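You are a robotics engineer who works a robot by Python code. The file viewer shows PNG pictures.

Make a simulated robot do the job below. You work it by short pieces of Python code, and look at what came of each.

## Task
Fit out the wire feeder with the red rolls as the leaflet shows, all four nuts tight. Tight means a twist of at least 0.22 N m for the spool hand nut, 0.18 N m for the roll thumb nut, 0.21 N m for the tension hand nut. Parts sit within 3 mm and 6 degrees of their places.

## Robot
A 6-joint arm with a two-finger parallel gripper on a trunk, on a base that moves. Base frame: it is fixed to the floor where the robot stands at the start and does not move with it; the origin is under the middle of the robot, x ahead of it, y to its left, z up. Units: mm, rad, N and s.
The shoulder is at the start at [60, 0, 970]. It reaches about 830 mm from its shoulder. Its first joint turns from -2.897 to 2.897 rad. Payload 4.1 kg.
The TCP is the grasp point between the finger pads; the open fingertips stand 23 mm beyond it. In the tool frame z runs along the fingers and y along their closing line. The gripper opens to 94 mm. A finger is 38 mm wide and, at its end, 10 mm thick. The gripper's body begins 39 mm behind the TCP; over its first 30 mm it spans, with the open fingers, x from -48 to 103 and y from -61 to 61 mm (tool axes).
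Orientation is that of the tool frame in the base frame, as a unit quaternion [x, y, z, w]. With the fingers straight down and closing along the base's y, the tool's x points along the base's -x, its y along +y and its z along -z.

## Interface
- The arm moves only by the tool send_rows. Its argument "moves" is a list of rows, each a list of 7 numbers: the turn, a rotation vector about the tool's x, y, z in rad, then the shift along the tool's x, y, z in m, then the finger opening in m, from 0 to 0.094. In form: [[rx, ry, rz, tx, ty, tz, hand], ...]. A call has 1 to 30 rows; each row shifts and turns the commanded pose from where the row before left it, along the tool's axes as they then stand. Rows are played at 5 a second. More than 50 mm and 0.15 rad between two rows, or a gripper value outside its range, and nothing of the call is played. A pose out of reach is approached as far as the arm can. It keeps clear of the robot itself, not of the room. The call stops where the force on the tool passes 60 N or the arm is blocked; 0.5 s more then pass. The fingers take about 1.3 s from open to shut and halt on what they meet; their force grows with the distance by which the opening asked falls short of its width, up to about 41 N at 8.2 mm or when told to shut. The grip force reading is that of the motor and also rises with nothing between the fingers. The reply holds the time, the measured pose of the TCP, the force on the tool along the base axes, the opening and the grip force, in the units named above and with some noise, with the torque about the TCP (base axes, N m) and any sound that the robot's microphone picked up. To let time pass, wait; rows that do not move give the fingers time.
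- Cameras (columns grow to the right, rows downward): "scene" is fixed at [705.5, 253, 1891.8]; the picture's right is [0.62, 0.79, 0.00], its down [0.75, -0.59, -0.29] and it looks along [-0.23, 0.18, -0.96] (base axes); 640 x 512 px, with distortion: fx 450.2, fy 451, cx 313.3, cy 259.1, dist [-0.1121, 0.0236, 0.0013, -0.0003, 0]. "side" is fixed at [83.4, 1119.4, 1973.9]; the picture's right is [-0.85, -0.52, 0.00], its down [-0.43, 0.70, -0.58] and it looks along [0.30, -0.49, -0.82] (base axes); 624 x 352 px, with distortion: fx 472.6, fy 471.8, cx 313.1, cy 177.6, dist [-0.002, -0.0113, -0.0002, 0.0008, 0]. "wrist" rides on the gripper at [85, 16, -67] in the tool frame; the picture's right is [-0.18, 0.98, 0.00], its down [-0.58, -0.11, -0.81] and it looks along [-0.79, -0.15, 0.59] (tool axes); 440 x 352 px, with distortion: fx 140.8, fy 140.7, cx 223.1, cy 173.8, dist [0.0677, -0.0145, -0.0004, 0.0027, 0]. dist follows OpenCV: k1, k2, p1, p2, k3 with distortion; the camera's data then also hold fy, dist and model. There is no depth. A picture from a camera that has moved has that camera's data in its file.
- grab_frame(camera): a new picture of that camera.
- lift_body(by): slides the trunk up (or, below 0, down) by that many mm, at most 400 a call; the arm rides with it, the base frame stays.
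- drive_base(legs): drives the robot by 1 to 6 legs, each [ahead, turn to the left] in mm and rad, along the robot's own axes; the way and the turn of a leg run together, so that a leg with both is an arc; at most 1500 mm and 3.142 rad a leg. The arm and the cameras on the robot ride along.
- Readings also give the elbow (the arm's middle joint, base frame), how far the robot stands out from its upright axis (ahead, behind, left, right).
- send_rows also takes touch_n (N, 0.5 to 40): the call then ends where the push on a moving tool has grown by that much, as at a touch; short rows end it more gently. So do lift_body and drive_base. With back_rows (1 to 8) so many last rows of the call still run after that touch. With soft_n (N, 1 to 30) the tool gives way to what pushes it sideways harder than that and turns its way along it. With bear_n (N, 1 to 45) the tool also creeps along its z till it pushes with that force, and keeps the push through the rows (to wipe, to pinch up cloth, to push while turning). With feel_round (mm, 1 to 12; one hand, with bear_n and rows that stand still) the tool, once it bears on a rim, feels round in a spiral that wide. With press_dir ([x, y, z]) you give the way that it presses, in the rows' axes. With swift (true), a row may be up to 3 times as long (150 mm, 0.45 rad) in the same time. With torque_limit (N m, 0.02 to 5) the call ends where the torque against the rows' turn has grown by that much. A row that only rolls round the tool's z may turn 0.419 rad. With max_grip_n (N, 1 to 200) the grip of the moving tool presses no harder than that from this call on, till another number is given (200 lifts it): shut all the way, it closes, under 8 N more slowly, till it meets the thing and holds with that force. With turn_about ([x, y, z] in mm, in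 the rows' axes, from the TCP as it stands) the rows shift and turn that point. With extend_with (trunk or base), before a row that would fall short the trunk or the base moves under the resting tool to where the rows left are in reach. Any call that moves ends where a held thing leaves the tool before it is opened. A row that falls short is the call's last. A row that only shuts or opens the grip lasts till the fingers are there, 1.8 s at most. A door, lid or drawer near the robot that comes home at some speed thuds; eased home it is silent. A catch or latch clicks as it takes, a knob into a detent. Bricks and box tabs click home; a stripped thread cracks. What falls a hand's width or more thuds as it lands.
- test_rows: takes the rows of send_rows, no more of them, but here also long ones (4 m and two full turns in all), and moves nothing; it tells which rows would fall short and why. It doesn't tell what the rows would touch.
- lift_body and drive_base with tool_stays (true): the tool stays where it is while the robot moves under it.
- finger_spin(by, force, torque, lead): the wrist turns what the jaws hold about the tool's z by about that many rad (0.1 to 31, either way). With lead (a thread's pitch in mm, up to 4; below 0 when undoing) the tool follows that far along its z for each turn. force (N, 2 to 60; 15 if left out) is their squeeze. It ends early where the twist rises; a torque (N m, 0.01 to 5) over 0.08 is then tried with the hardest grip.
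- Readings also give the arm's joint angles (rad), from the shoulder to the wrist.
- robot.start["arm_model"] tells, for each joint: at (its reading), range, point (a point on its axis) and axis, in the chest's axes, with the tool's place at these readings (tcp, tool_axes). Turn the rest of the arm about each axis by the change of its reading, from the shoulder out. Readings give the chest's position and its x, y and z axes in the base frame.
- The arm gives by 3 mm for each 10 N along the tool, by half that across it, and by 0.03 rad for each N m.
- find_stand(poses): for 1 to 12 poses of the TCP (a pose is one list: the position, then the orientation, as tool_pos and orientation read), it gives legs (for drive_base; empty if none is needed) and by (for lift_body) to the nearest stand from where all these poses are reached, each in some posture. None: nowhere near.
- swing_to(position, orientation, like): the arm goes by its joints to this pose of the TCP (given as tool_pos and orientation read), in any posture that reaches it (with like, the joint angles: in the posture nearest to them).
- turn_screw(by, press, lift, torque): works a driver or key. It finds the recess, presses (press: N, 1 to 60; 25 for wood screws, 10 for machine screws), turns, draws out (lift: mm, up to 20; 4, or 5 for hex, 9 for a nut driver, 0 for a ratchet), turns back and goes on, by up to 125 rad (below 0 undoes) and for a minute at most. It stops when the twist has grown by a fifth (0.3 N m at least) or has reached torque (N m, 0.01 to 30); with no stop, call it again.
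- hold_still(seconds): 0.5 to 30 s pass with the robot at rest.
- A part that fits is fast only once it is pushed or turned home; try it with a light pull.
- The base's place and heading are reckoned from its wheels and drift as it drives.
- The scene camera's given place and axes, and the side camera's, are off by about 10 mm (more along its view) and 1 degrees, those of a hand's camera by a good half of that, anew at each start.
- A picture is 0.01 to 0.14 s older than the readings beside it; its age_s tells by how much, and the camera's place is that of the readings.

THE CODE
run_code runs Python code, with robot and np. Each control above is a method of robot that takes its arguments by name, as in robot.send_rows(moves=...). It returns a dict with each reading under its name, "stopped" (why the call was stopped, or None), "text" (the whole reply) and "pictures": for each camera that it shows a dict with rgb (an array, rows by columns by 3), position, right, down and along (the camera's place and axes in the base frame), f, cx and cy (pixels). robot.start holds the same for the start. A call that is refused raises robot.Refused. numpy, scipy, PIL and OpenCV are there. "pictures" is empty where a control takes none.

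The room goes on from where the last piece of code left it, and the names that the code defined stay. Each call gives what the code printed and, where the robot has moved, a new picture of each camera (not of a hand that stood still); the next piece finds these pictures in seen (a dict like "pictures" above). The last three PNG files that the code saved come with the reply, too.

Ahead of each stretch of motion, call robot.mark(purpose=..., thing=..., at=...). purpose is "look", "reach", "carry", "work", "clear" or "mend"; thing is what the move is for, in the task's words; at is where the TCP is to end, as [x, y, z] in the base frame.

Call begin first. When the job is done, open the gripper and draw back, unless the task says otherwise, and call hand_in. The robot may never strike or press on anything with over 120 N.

Request:
begin()

```text
The code runs in /workdir/runs/start0.
time: 0.0
tool_pos: [413.7, -59.9, 1164.7]
orientation: [0.001, 1.0, 0.0, 0.0]
wrist_force: [0.4, -0.1, -0.1]
ft_torque: [-0.03, 0.01, 0.01]
opening: 93.9
grip_force: 0.0
joint angles: [0.169, -0.035, 0.0, 1.543, 0.0, 1.634, -0.169]
elbow: [85.2, -3.7, 1284.5]
trunk travel left (down, up): [-400.0, 190.0]
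robot x, y, heading: [-0.5, -0.9, -0.004]
stands out: [462.0, 255.0, 300.0, 268.0]
chest position: [-0.4, 0.8, 969.9]
chest axes: [[1.0, 0.0, 0.0], [0.0, 1.0, 0.0], [0.0, 0.0, 1.0]]
at 0 s; pictures: scene, wrist, side
```

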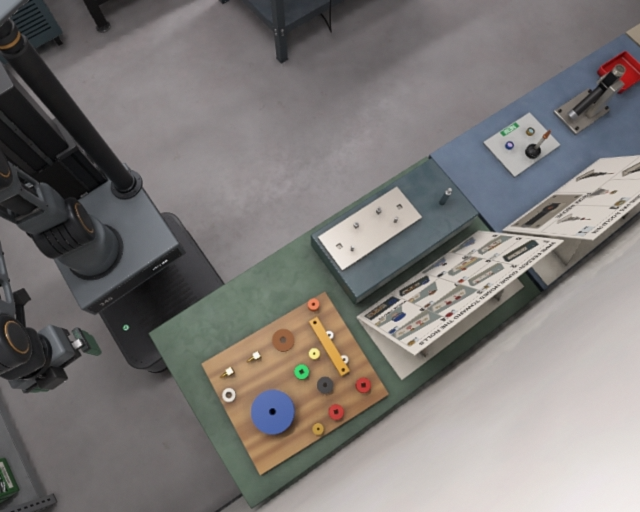

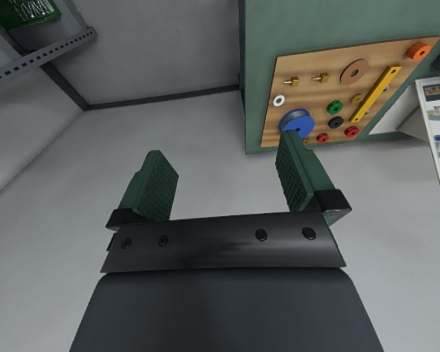

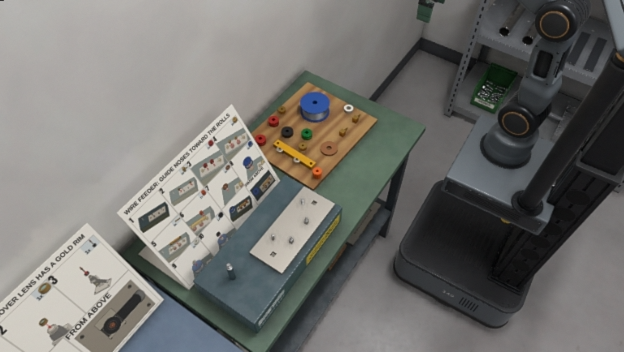

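```python
import cv2, json
from PIL import Image
st=robot.start
for k,v in st.items():
    if k not in('pictures',): print(k, v)
for c,p in st['pictures'].items():
    print(c,{k:(v if k!='rgb' else v.shape) for k,v in p.items()})
def up(img,box,s,name):
    x0,y0,x1,y1=box
    im=cv2.resize(np.ascontiguousarray(img[y0:y1,x0:x1]),None,fx=s,fy=s,interpolation=cv2.INTER_CUBIC)
    Image.fromarray(im).save(name)
P=st['pictures']
up(P['scene']['rgb'],(190,280,400,490),5,'a.png')
up(P['scene']['rgb'],(300,150,580,390),4,'b.png')
up(P['side']['rgb'],(100,90,350,340),4,'c.png')
```

```text
stopped None
text time: 0.0
tool_pos: [413.7, -59.9, 1164.7]
orientation: [0.001, 1.0, 0.0, 0.0]
wrist_force: [0.4, -0.1, -0.1]
ft_torque: [-0.03, 0.01, 0.01]
opening: 93.9
grip_force: 0.0
joint angles: [0.169, -0.035, 0.0, 1.543, 0.0, 1.634, -0.169]
elbow: [85.2, -3.7, 1284.5]
trunk travel left (down, up): [-400.0, 190.0]
robot x, y, heading: [-0.5, -0.9, -0.004]
stands out: [462.0, 255.0, 300.0, 268.0]
chest position: [-0.4, 0.8, 969.9]
chest axes: [[1.0, 0.0, 0.0], [0.0, 1.0, 0.0], [0.0, 0.0, 1.0]]
time 0.0
tool_pos [413.7, -59.9, 1164.7]
orientation [0.001, 1.0, 0.0, 0.0]
wrist_force [0.4, -0.1, -0.1]
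ft_torque [-0.03, 0.01, 0.01]
opening 93.9
grip_force 0.0
joint angles [0.169, -0.035, 0.0, 1.543, 0.0, 1.634, -0.169]
elbow [85.2, -3.7, 1284.5]
trunk travel left (down, up) [-400.0, 190.0]
robot x, y, heading [-0.5, -0.9, -0.004]
stands out [462.0, 255.0, 300.0, 268.0]
chest position [-0.4, 0.8, 969.9]
chest axes [[1.0, 0.0, 0.0], [0.0, 1.0, 0.0], [0.0, 0.0, 1.0]]
arm_model {'at': [0.1686, -0.03543, 0.0, 1.54252, 0.0, 1.6345, -0.1686], 'range': [[-2.86234, 2.86234], [-1.46608, 2.05949], [0.0, 0.0], [0.03491, 2.56563], [-2.86234, 2.86234], [-2.00713, 2.00713], [-3.00197, 3.00197]], 'point': [[60.0, 0.0, -160.8], [60.0, 0.0, 0.1], [56.8, 0.5, 93.7], [84.8, -4.3, 313.3], [188.6, -22.0, 356.3], [413.9, -60.3, 370.9], [413.9, -60.3, 300.9]], 'axis': [[0.0, 0.0, -1.0], [0.1679, 0.9858, 0.0], [0.0, 0.0, 0.0], [0.1679, 0.9858, 0.0], [0.9838, -0.1675, 0.0636], [0.1679, 0.9858, 0.0], [0.0, 0.0, -1.0]], 'slides': [False, False, False, False, False, False, False], 'tcp': [413.9, -60.3, 193.9], 'tool_axes': [[-1.0, 0.0, 0.0], [0.0, 1.0, 0.0], [0.0, 0.0, -1.0]]}
scene {'position': array([ 705.5,  253. , 1891.8]), 'right': array([0.6155, 0.7881, 0.    ]), 'down': array([ 0.7544, -0.5892, -0.2895]), 'along': array([-0.2282,  0.1782, -0.9572]), 'f': 450.2, 'cx': 313.3, 'cy': 259.1, 'fy': 451.0, 'dist': array([-0.1121,  0.0236,  0.0013, -0.0003,  0.    ]), 'model': 'radial', 'age_s': 0.069, 'rgb': (512, 640, 3)}
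wrist {'position': array([ 329.4,  -45.3, 1231.3]), 'right': array([1.859e-01, 9.826e-01, 6.000e-04]), 'down': array([ 0.5807, -0.1103,  0.8066]), 'along': array([ 0.7926, -0.1497, -0.5911]), 'f': 140.8, 'cx': 223.1, 'cy': 173.8, 'fy': 140.7, 'dist': array([ 0.0677, -0.0145, -0.0004,  0.0027,  0.    ]), 'model': 'radial', 'age_s': 0.027, 'rgb': (352, 440, 3)}
side {'position': array([  83.4, 1119.4, 1973.9]), 'right': array([-0.853 , -0.5219,  0.    ]), 'down': array([-0.4266,  0.6973, -0.576 ]), 'along': array([ 0.3006, -0.4913, -0.8175]), 'f': 472.6, 'cx': 313.1, 'cy': 177.6, 'fy': 471.8, 'dist': array([-0.002 , -0.0113, -0.0002,  0.0008,  0.    ]), 'model': 'radial', 'age_s': 0.056, 'rgb': (352, 624, 3)}
at 0 s; pictures: a.png, b.png, c.png
```

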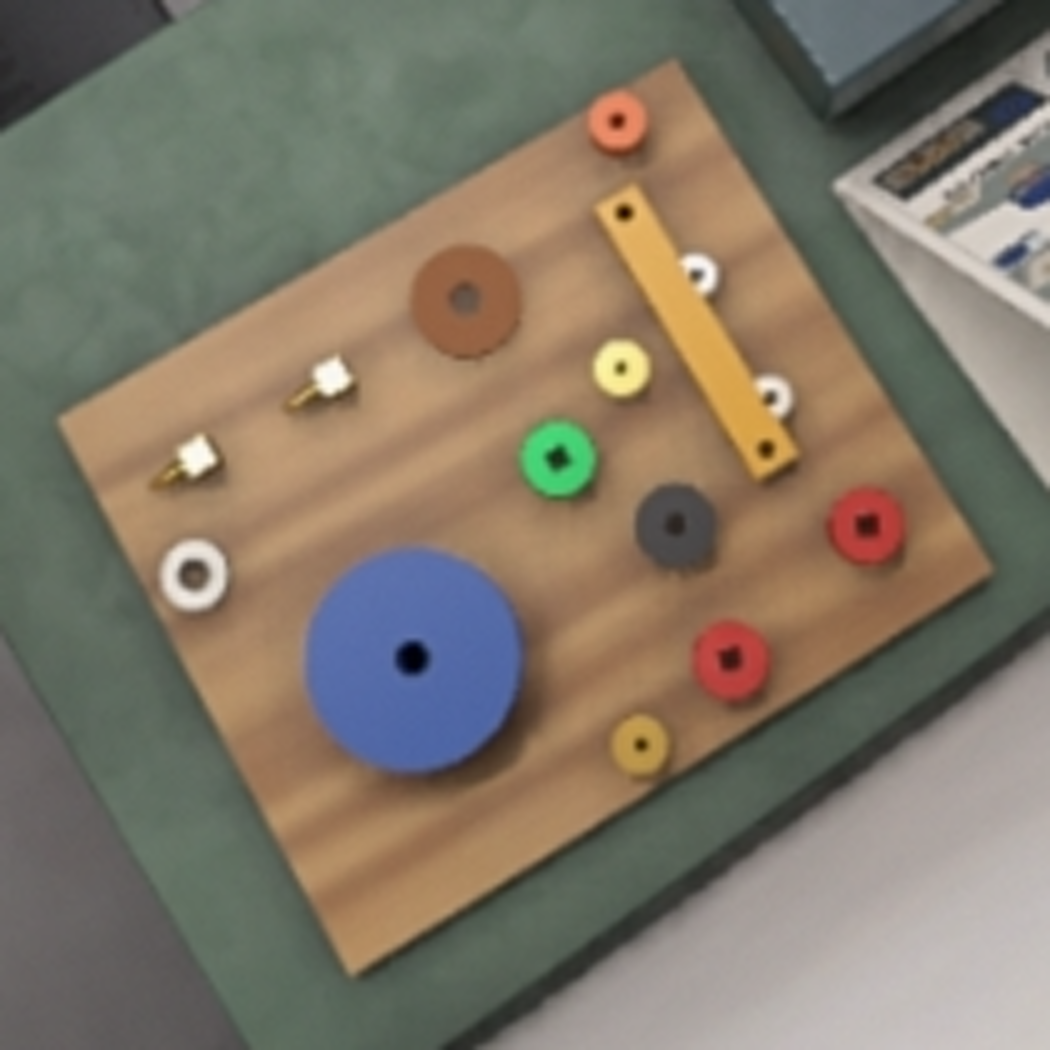

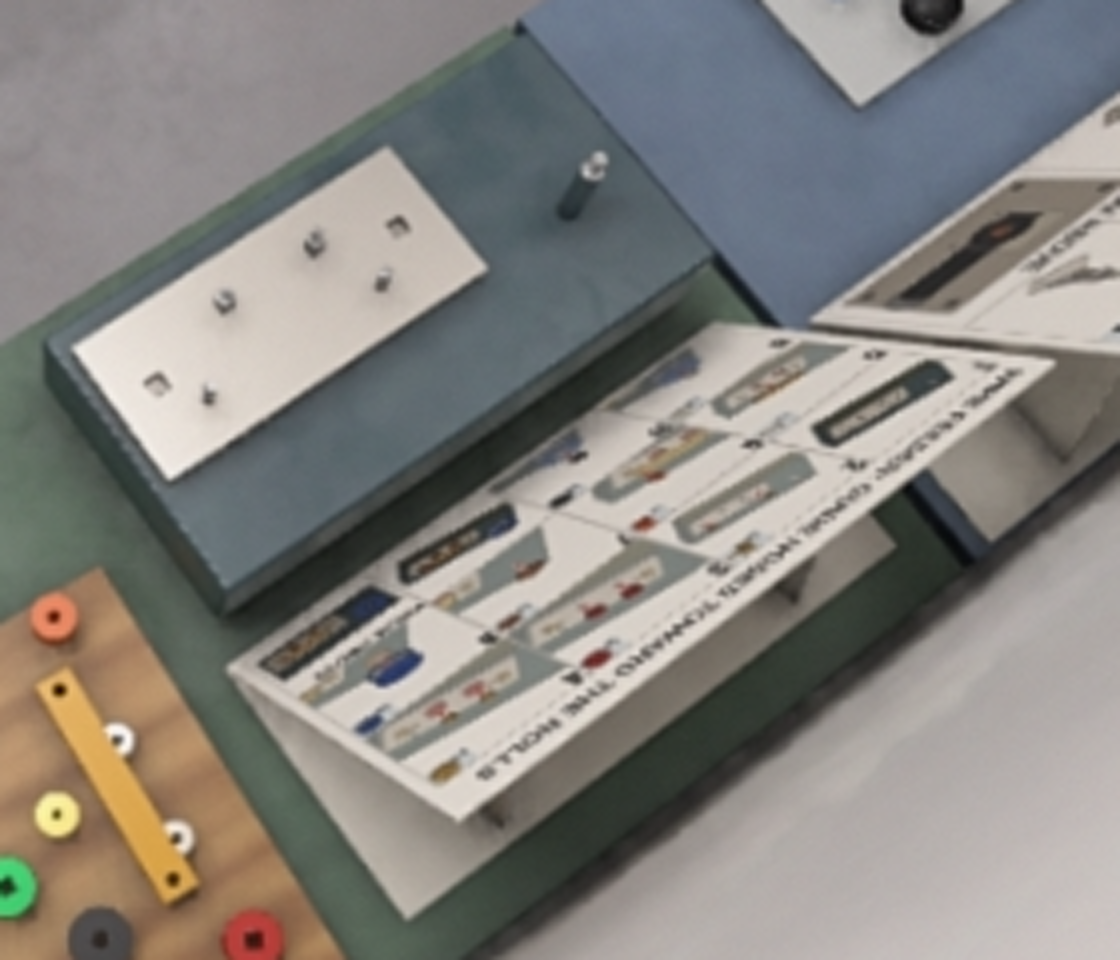

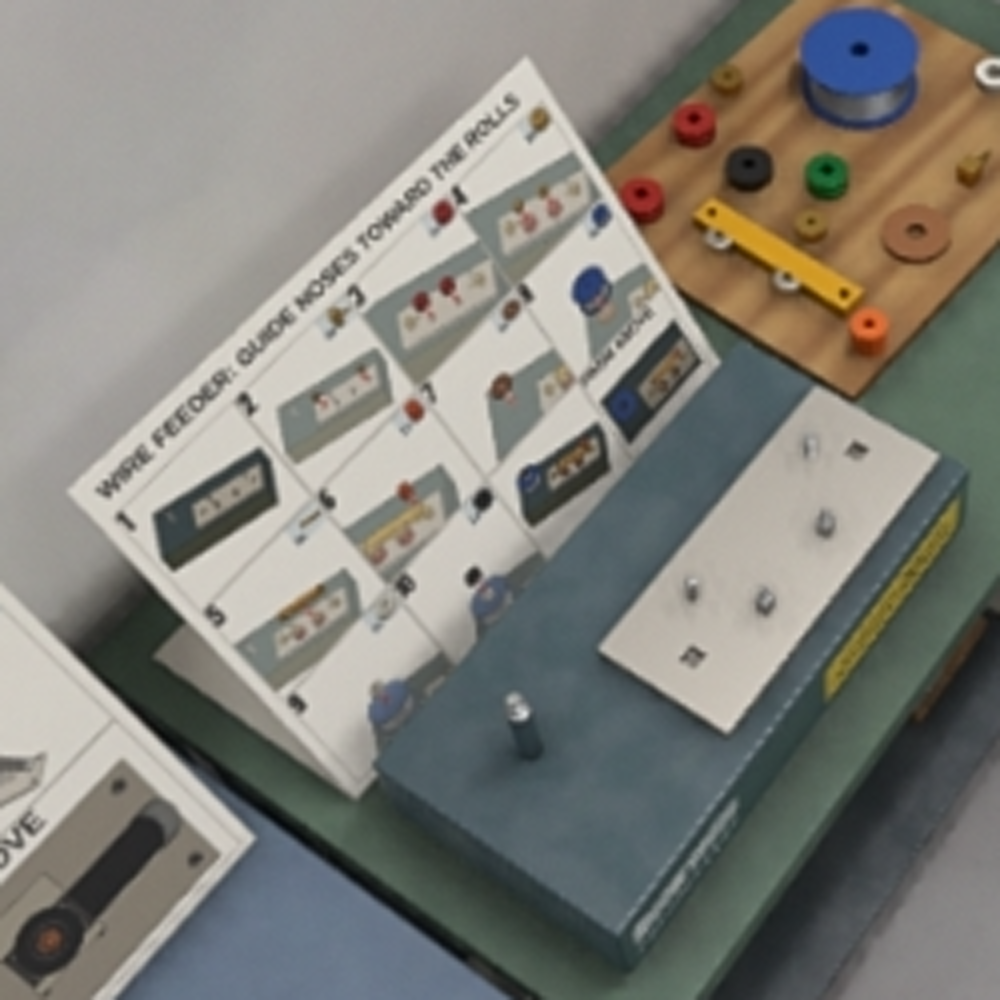

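```python
def grab(cam):
    r=robot.grab_frame(camera=cam)
    return r['pictures'][cam]
def avg(cam,n=8):
    ps=[grab(cam) for _ in range(n)]
    p=dict(ps[-1]); p['rgbf']=np.mean([q['rgb'].astype(np.float32) for q in ps],0); p['rgb']=np.clip(p['rgbf']+.5,0,255).astype(np.uint8)
    p['sd']=np.std([q['rgb'].astype(np.float32) for q in ps],0).mean()
    return p
S0=avg('scene',12); D0=avg('side',12)
print(S0['sd'],D0['sd'])
def Kof(p): return np.array([[p['f'],0,p['cx']],[0,p['fy'],p['cy']],[0,0,1.]])
def Rof(p): return np.array([p['right'],p['down'],p['along']],float)
def ray(p,uv):
    n=cv2.undistortPointsIter(np.array(uv,float).reshape(-1,1,2),Kof(p),np.array(p['dist'],float),None,None,(3,100,1e-10)).reshape(-1,2)
    d=np.c_[n,np.ones(len(n))]@Rof(p)
    return d/np.linalg.norm(d,axis=1,keepdims=True)
def proj(p,X):
    X=np.array(X,float).reshape(-1,3)
    c=(X-np.array(p['position']))@Rof(p).T
    return cv2.projectPoints(c.reshape(-1,1,3),np.zeros(3),np.zeros(3),Kof(p),np.array(p['dist'],float))[0].reshape(-1,2)
def onz(p,uv,z):
    d=ray(p,uv); o=np.array(p['position']); return o+d*((z-o[2])/d[:,2])[:,None]
def tri(obs):
    A=np.zeros((3,3));b=np.zeros(3);L=[]
    for p,uv in obs:
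        d=ray(p,uv)[0];o=np.array(p['position']);M=np.eye(3)-np.outer(d,d);A+=M;b+=M@o;L.append((M,o))
    X=np.linalg.solve(A,b)
    return X,[round(float(np.linalg.norm(M@(X-o))),1) for M,o in L]
def px(box,s,u,v): return (box[0]+(u+.5)/s-.5, box[1]+(v+.5)/s-.5)
src=np.float32([px((100,90),4,*q) for q in [(68,490),(527,57),(720,362),(358,798)]])
dst=np.float32([(0,0),(1500,0),(1500,1000),(0,1000)])
H=cv2.getPerspectiveTransform(src,dst)
Image.fromarray(cv2.warpPerspective(D0['rgb'],H,(1500,1000),flags=cv2.INTER_LANCZOS4)).save('a.png')
src=np.float32([px((300,150),4,*q) for q in [(1054,360),(460,820),(227,667),(710,322)]])
H=cv2.getPerspectiveTransform(src,dst)
Image.fromarray(cv2.warpPerspective(S0['rgb'],H,(1500,1000),flags=cv2.INTER_LANCZOS4)).save('b.png')
pairs={'plate1':((73,348),(938,457)),'plate2':((388,146),(728,733)),'plate3':((489,267),(598,652)),'plate4':((170,480),(816,388)),
'spindle top':((598,160),(514,698)),'spindle base':((568,213),(529,752)),'leafTL':((1054,360),(68,490)),'leafTR':((460,820),(527,57)),'leafBR':((227,667),(720,362)),'orange':((54,617),(869,324)),'bar1':((59,690),(846,294)),'bar2':((173,878),(711,212)),'red':((254,940),(643,193)),'board':((103,568),(856,397))}
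for k,(a,b) in pairs.items():
    X,e=tri([(S0,px((300,150),4,*a)),(D0,px((100,90),4,*b))]);print(k,X.round(1),e)
```

```text
0.71638393 0.7163326
plate1 [408.9 489.2 839.2] [8.1, 8.1]
plate2 [422.7 738.3 831.8] [9.0, 9.0]
plate3 [527.6 734.3 831.7] [7.6, 7.6]
plate4 [512.9 483.6 839.7] [7.1, 7.1]
spindle top [528.1 807.8 895.2] [6.3, 6.3]
spindle base [529.5 810.  814.8] [6.7, 6.7]
leafTL [ 789.8  869.2 1005.1] [2.4, 2.4]
leafTR [ 765.1  449.5 1016. ] [3.9, 3.9]
leafBR [618.5 454.3 758.3] [4.4, 4.4]
orange [528.3 382.7 789. ] [6.7, 6.7]
bar1 [564.3 358.4 775.1] [6.8, 6.8]
bar2 [699.7 343.6 776.8] [4.0, 4.0]
red [757.8 358.2 779.9] [4.7, 4.7]
board [515.  429.5 757. ] [9.7, 9.7]
at 0 s; pictures: a.png, b.png
```

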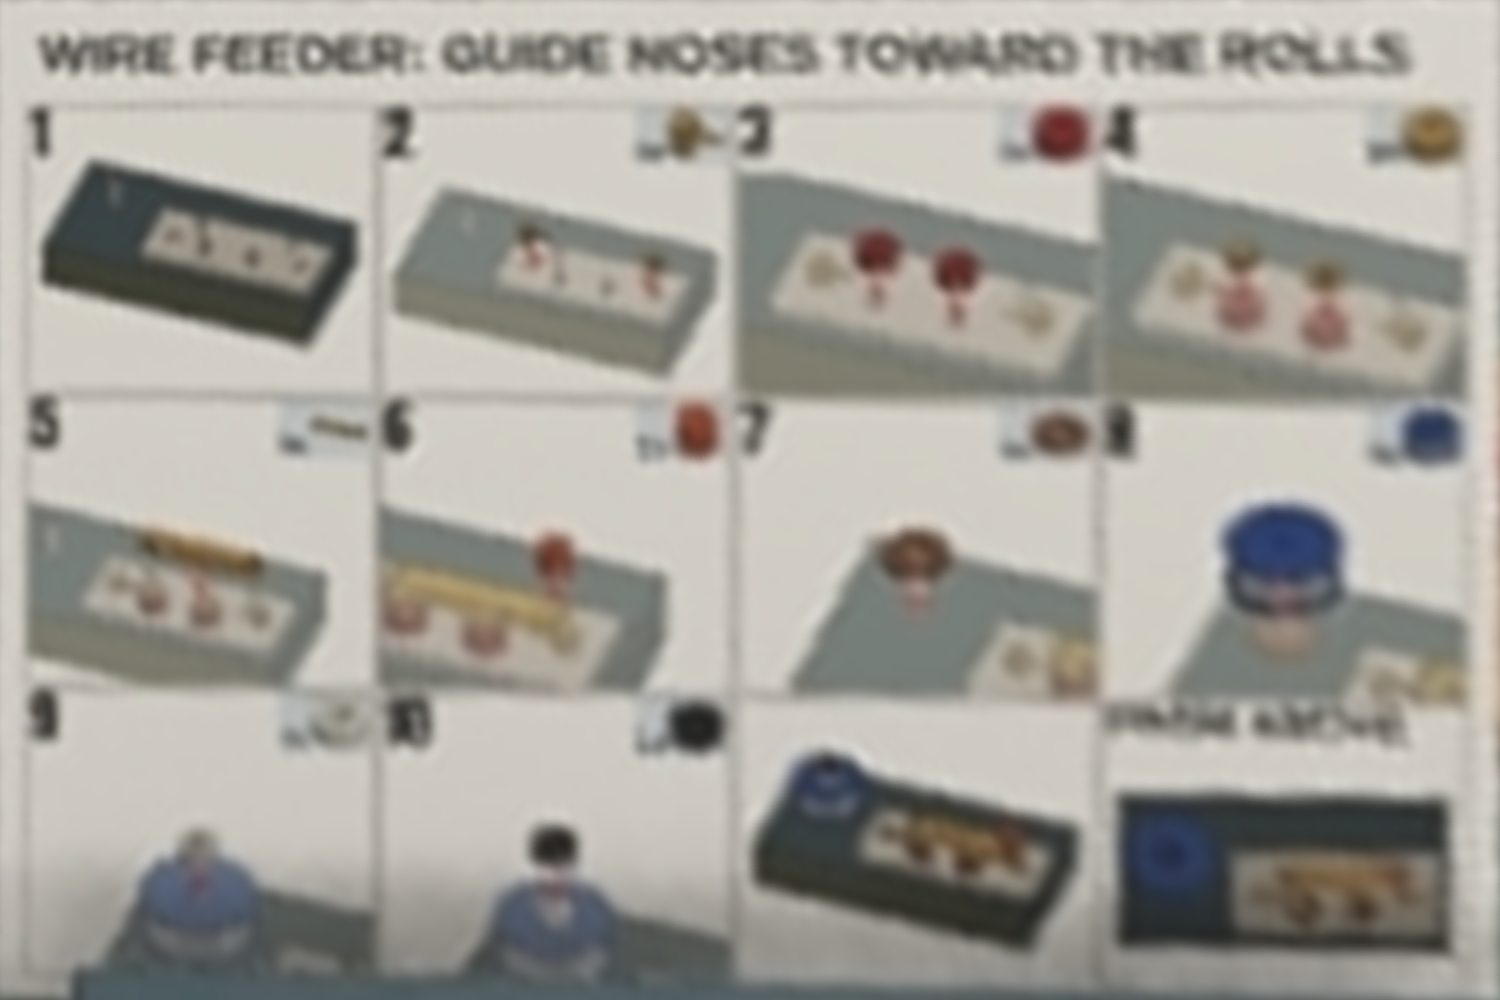

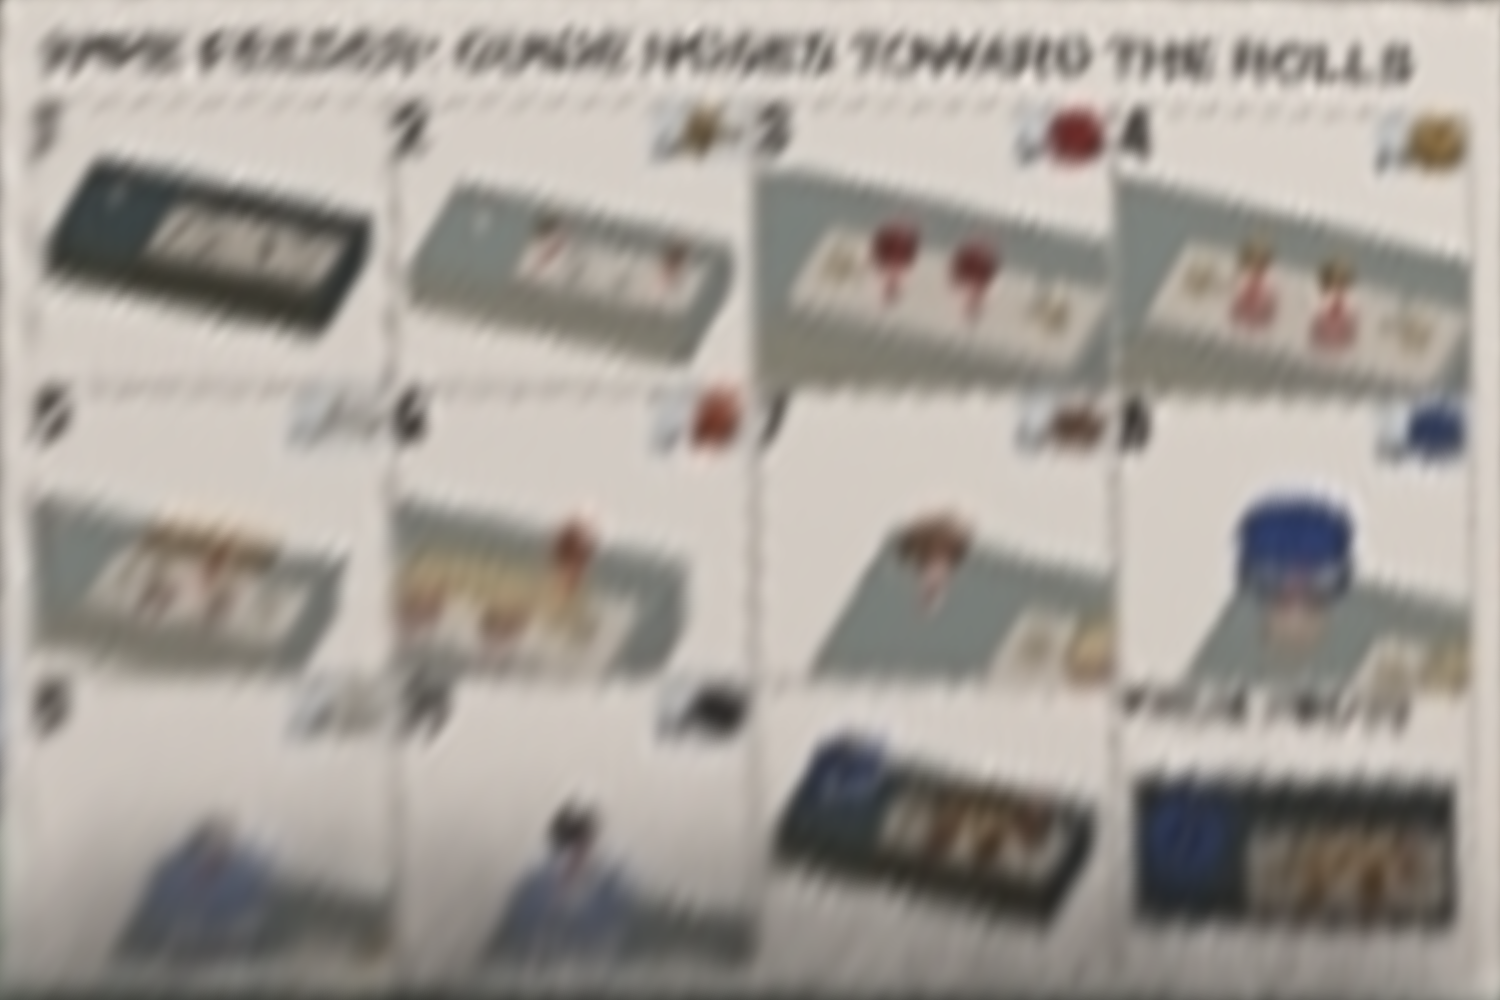

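```python
def topview(p,z,xr,yr,s,name=None,grid=100,img=None):
    # picture: up = +x, left = +y
    xs=np.arange(xr[1],xr[0],-1/s); ys=np.arange(yr[1],yr[0],-1/s)
    Y,X=np.meshgrid(ys,xs)
    Pw=np.stack([X,Y,np.full_like(X,z)],-1).reshape(-1,3)
    c=(Pw-np.array(p['position']))@Rof(p).T
    x=c[:,0]/c[:,2];y=c[:,1]/c[:,2];r2=x*x+y*y;k1,k2,p1,p2,k3=p['dist']
    g=1+k1*r2+k2*r2*r2
    u=p['f']*(x*g+2*p1*x*y+p2*(r2+2*x*x))+p['cx'];v=p['fy']*(y*g+p1*(r2+2*y*y)+2*p2*x*y)+p['cy']
    bad=(c[:,2]<=0)|(r2>4.5);u[bad]=-10;v[bad]=-10
    im=cv2.remap(p['rgb'] if img is None else img,u.reshape(X.shape).astype(np.float32),v.reshape(X.shape).astype(np.float32),cv2.INTER_CUBIC)
    im=np.ascontiguousarray(im)
    if grid:
        o=im.copy()
        for gx in np.arange(np.ceil(xr[0]/grid)*grid,xr[1],grid):
            r=int(round((xr[1]-gx)*s));cv2.line(o,(0,r),(im.shape[1],r),(0,255,255),1)
        for gy in np.arange(np.ceil(yr[0]/grid)*grid,yr[1],grid):
            r=int(round((yr[1]-gy)*s));cv2.line(o,(r,0),(r,im.shape[0]),(0,255,255),1)
        im=cv2.addWeighted(im,.7,o,.3,0)
        for gx in np.arange(np.ceil(xr[0]/grid)*grid,xr[1],grid):
            r=int(round((xr[1]-gx)*s));cv2.putText(im,'%d'%gx,(2,r-2),0,.4,(255,255,0),1)
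        for gy in np.arange(np.ceil(yr[0]/grid)*grid,yr[1],grid):
            r=int(round((yr[1]-gy)*s));cv2.putText(im,'%d'%gy,(r+2,12),0,.4,(255,255,0),1)
    if name: Image.fromarray(im).save(name)
    return im
a=topview(S0,150,(-900,900),(-600,1300),.42); b=topview(D0,150,(-900,900),(-600,1300),.42)
Image.fromarray(np.hstack([a,b])).save('a.png')
topview(S0,755,(300,900),(0,950),1.5,'b.png',50)
up(D0['rgb'],(330,0,624,352),3,'c.png')
for k,(a,b) in {'bench FR':((150,332),(425,128)),'bench BR':((252,507),(306,70))}.items():
    print(k,tri([(S0,a),(D0,b)]))
dn=[0,1,0,0]
print(robot.find_stand(poses=[[760,358,780]+dn,[528,810,960]+dn,[528,810,830]+dn,[430,560,860]+dn,[530,100,770]+dn,[740,200,770]+dn])['text'])
```

```text
bench FR (array([321.23120563,   9.67487355, 745.99668058]), [7.3, 7.3])
bench BR (array([817.89428431, -21.552472  , 752.52368877]), [4.3, 4.3])
legs: None
by: None
at 0 s; pictures: scene, wrist, side, a.png, b.png, c.png
```

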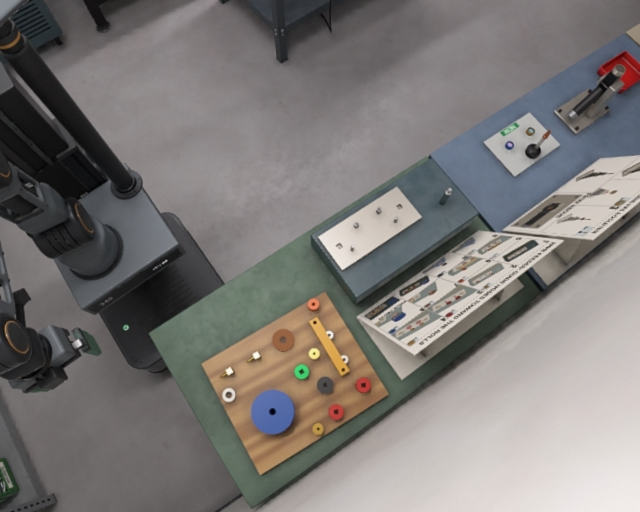

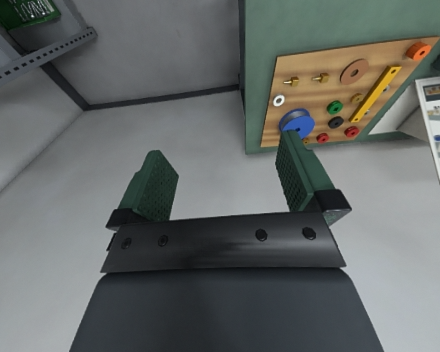

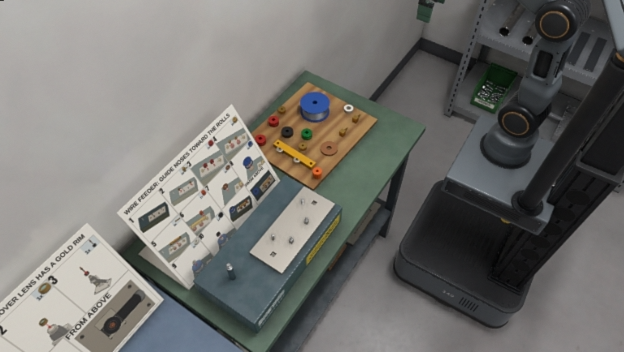

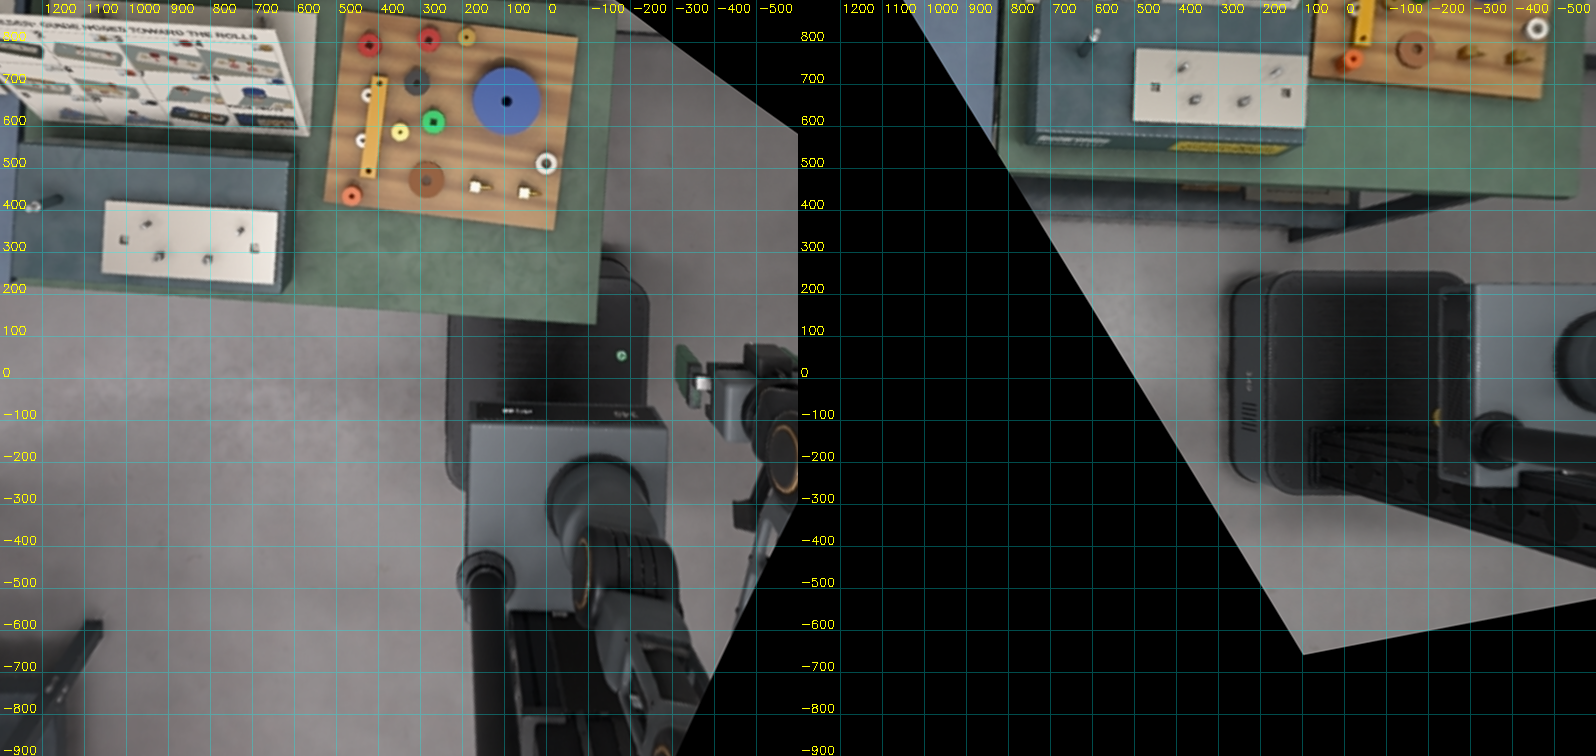

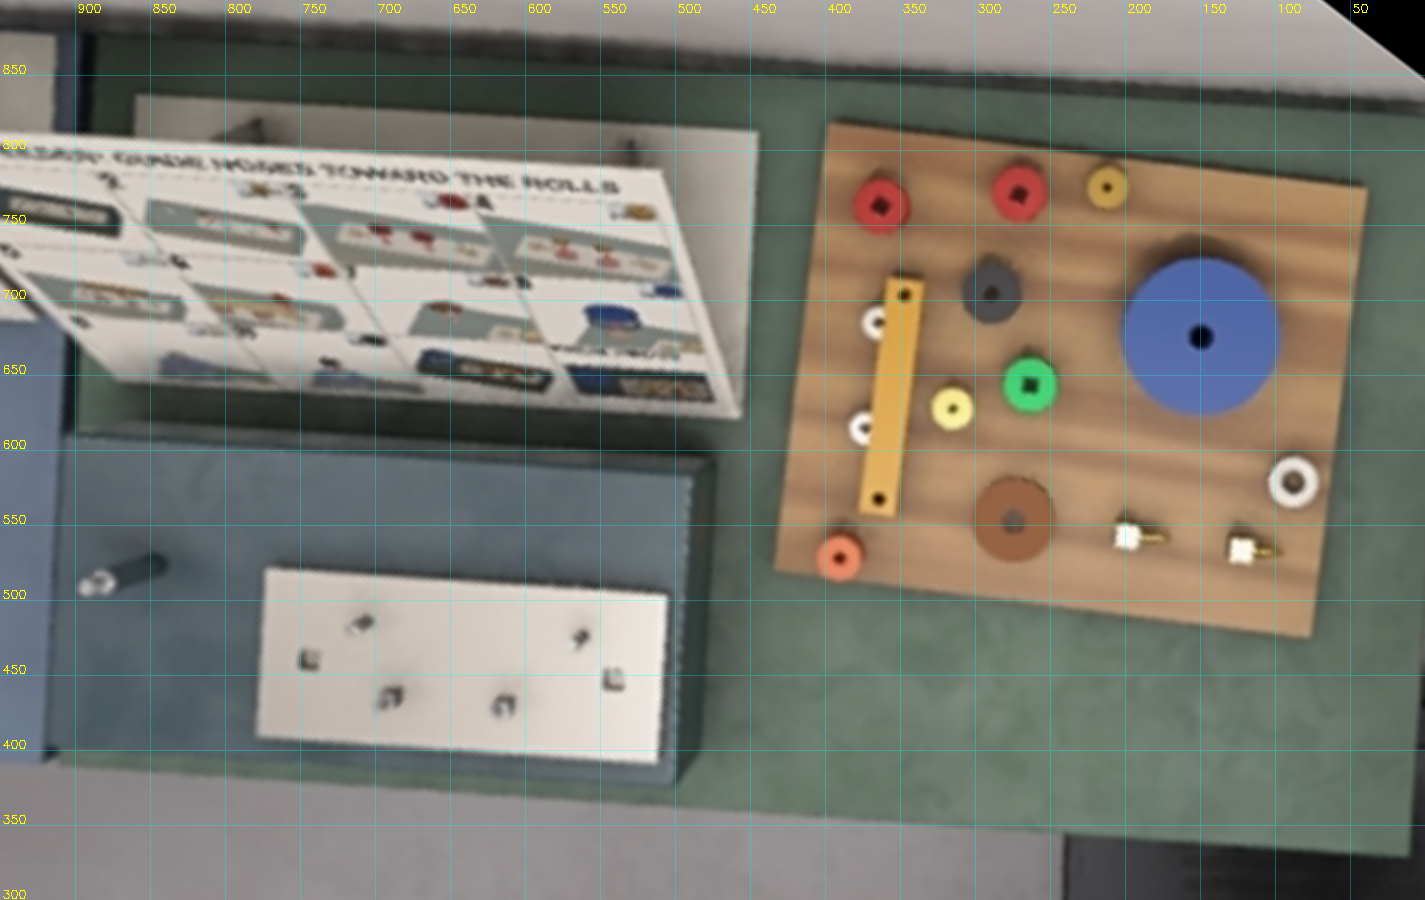

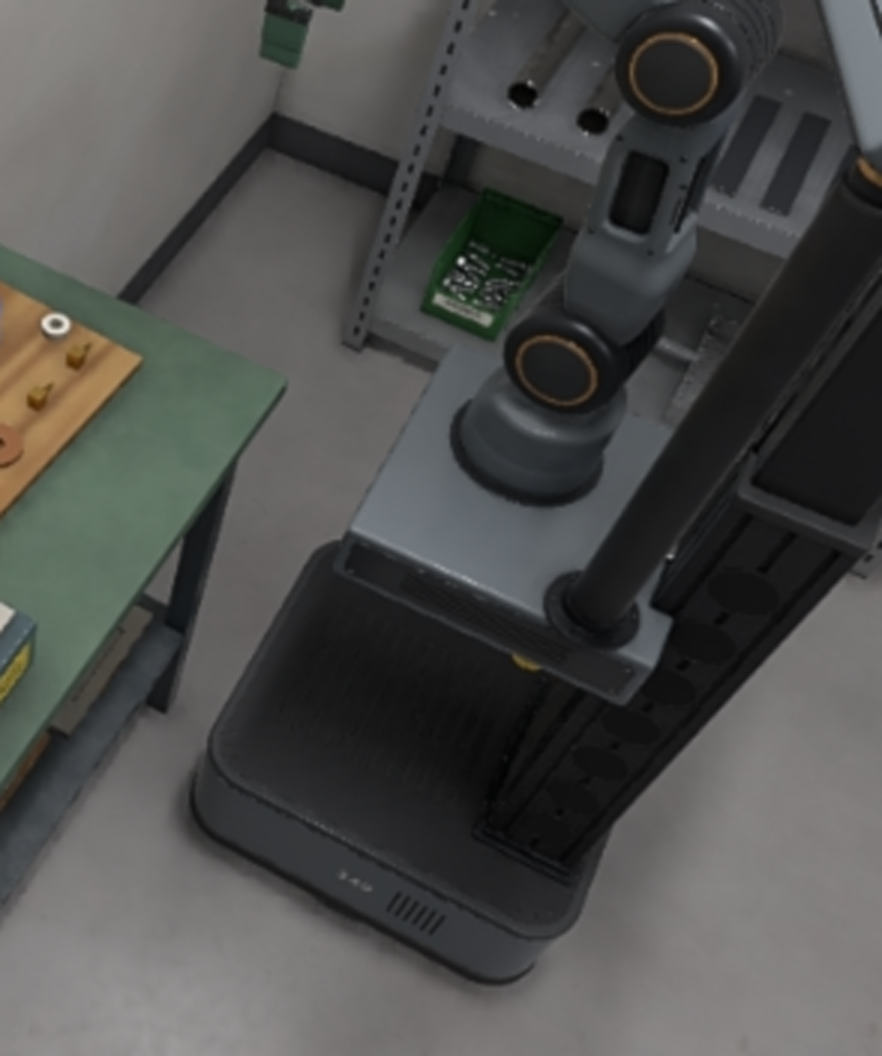

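```python
g=lambda im,gam=0.55:(255*(im/255.)**gam).astype(np.uint8)
up(g(D0['rgbf']),(230,110,540,352),4,'a.png')
W0=avg('wrist',8)
up(W0['rgb'],(200,0,440,180),5,'b.png')
up(g(S0['rgbf']),(0,160,260,512),3,'c.png')
```

```text
at 0 s; pictures: a.png, b.png, c.png
```

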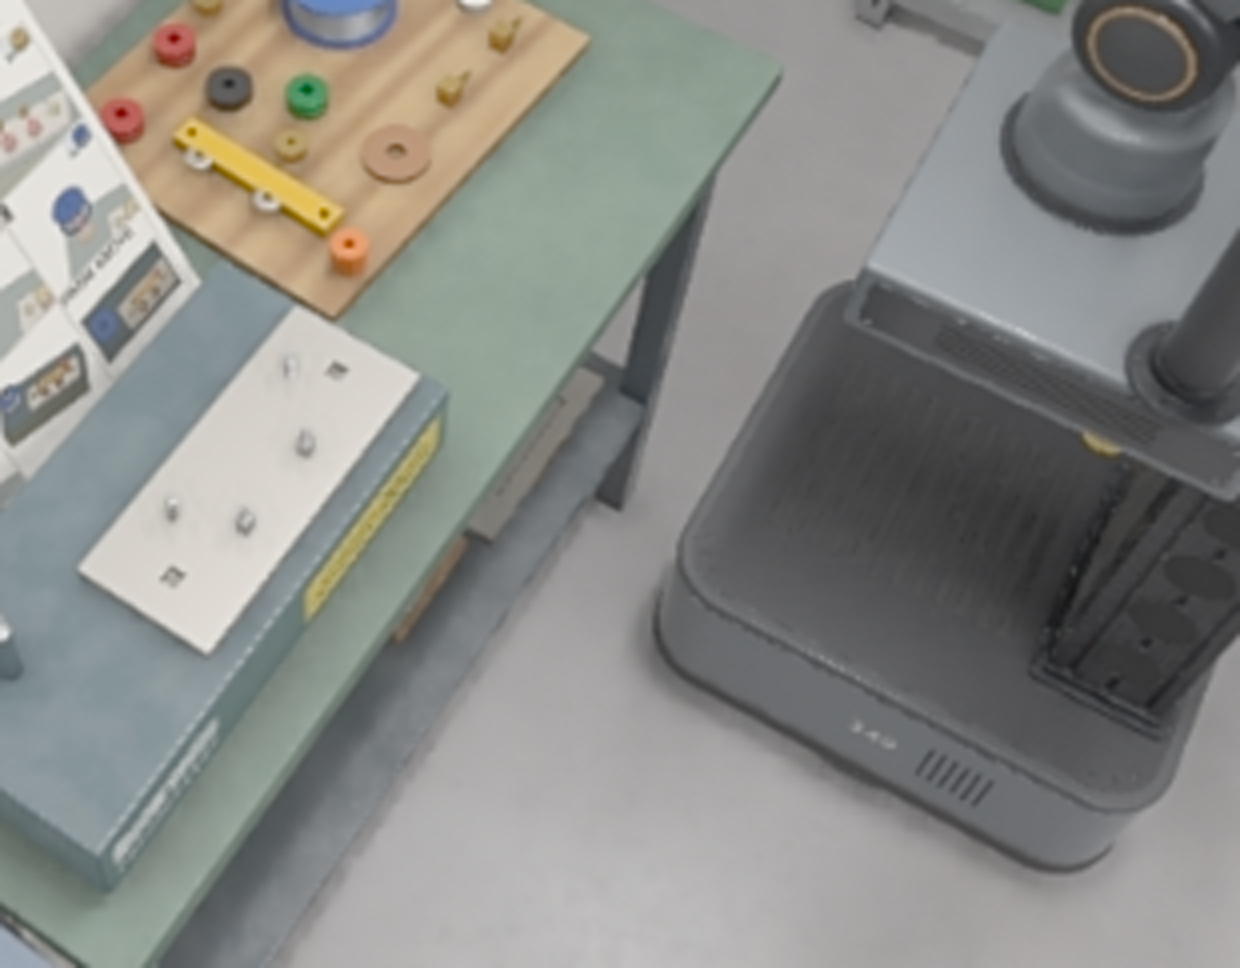

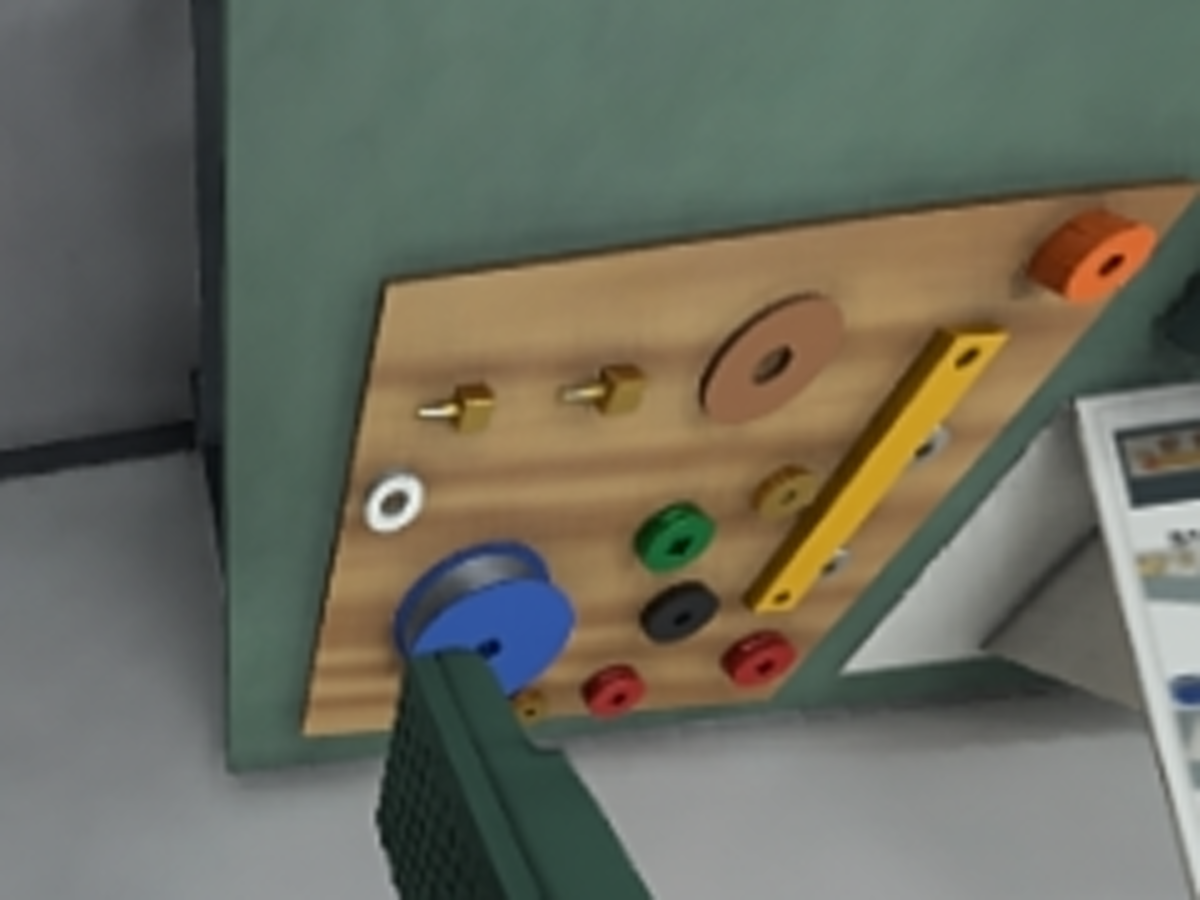

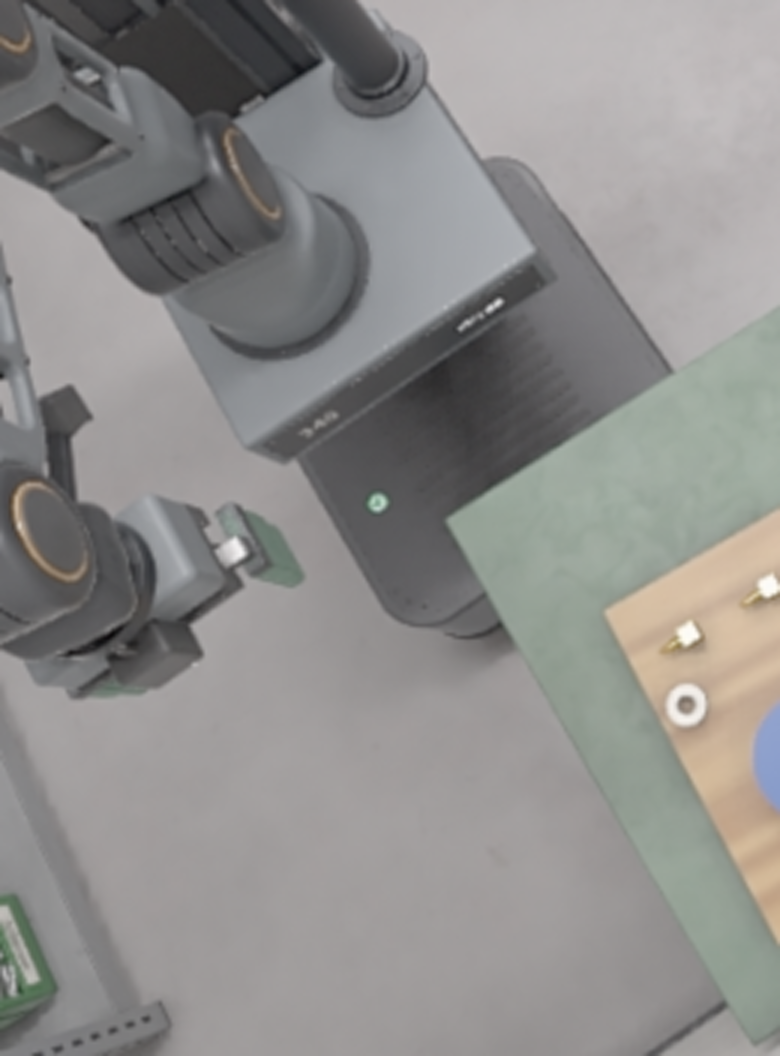

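```python
B=(230,110)
for n,q,zs in [('leg foot',(621,511),[0]),('shelf@leg',(643,408),[140,160,180,200]),('shelf far',(272,960),[140,160,180,200]),('shelf mid',(430,730),[160,180]),('base FL bottom',(657,620),[20]),('base left bottom',(800,745),[20]),('base rear bottom',(1112,848),[20]),
   ('base top front edge',(740,430),[180,200,220]),('base top left edge',(900,712),[180,200,220]),('base top rear',(1185,745),[180,200,220]),('bench corner',(782,70),[750]),('bench edge',(150,965),[750])]:
    print(n,[onz(D0,px(B,4,*q),z)[0].round(0).tolist() for z in zs])
from scipy.spatial.transform import Rotation as Rot
AM=st['arm_model']
def fk(q,chest=(0,0,970),head=0,links=False):
    T=np.eye(4);pts=[]
    for i in range(7):
        ax=np.array(AM['axis'][i]);pt=np.array(AM['point'][i])
        pts.append(T[:3,:3]@pt+T[:3,3])
        if np.linalg.norm(ax)<.5: continue
        R=Rot.from_rotvec(ax/np.linalg.norm(ax)*(q[i]-AM['at'][i])).as_matrix()
        M=np.eye(4);M[:3,:3]=R;M[:3,3]=pt-R@pt;T=T@M
    p=T[:3,:3]@np.array(AM['tcp'])+T[:3,3];R=T[:3,:3]@np.array(AM['tool_axes']).T
    C=Rot.from_euler('z',head).as_matrix()
    if links: return [C@x+chest for x in pts]
    return C@p+chest,C@R
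print(fk(st['joint angles']))
# reach test straight ahead
for x in (650,680,700,710):
    d=np.array([x,0,800])-np.array(st['tool_pos']); 
    r=robot.test_rows(moves=[[0,0,0,-d[0]/1e3,d[1]/1e3,-d[2]/1e3,.094]]);print(x,r['text'])
```

```text
leg foot [[343.0, 51.0, 0.0]]
shelf@leg [[362.0, -4.0, 140.0], [359.0, 8.0, 160.0], [356.0, 20.0, 180.0], [353.0, 33.0, 200.0]]
shelf far [[392.0, 727.0, 140.0], [389.0, 732.0, 160.0], [385.0, 736.0, 180.0], [382.0, 740.0, 200.0]]
shelf mid [[375.0, 459.0, 160.0], [371.0, 466.0, 180.0]]
base FL bottom [[245.0, 164.0, 20.0]]
base left bottom [[50.0, 215.0, 20.0]]
base rear bottom [[-272.0, 150.0, 20.0]]
base top front edge [[253.0, -10.0, 180.0], [251.0, 3.0, 200.0], [249.0, 15.0, 220.0]]
base top left edge [[-19.0, 206.0, 180.0], [-18.0, 216.0, 200.0], [-17.0, 226.0, 220.0]]
base top rear [[-272.0, 91.0, 180.0], [-268.0, 103.0, 200.0], [-264.0, 114.0, 220.0]]
bench corner [[317.0, 3.0, 750.0]]
bench edge [[353.0, 900.0, 750.0]]
(array([ 413.98860167,  -60.46080499, 1163.58535329]), array([[-9.99999918e-01,  1.39434351e-08, -4.04152027e-04],
       [-1.39434351e-08,  9.99999998e-01,  6.90009380e-05],
       [ 4.04152027e-04,  6.90009380e-05, -9.99999916e-01]]))
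650 every row is in reach
680 every row is in reach
700 every row is in reach
710 every row is in reach
at 0 s; pictures: scene, wrist, side
```

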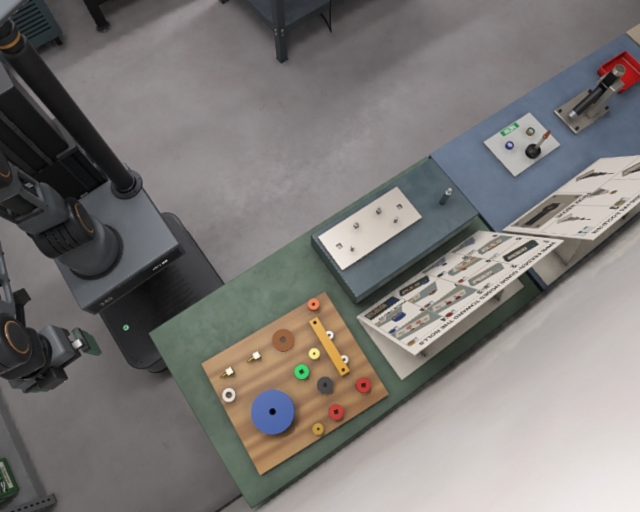

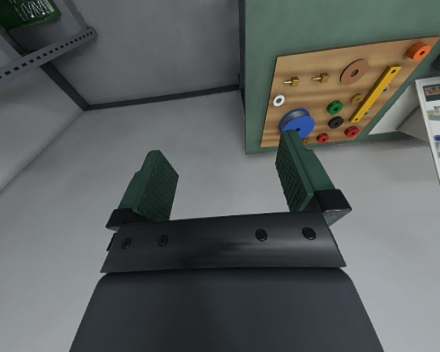

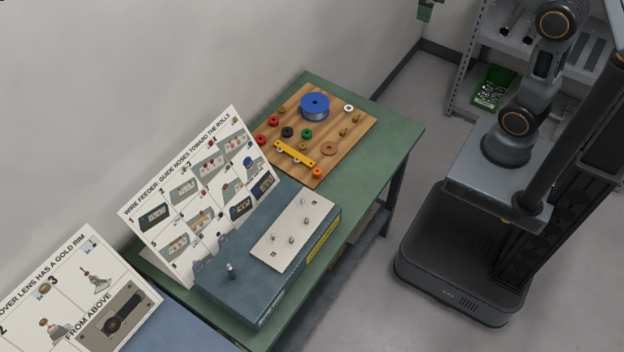

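```python
up(D0['rgb'],(245,75,385,190),9,'a.png')
up(S0['rgb'],(215,350,345,445),9,'b.png')
up(W0['rgb'],(265,50,385,155),10,'c.png')
```

```text
at 0 s; pictures: a.png, b.png, c.png
```

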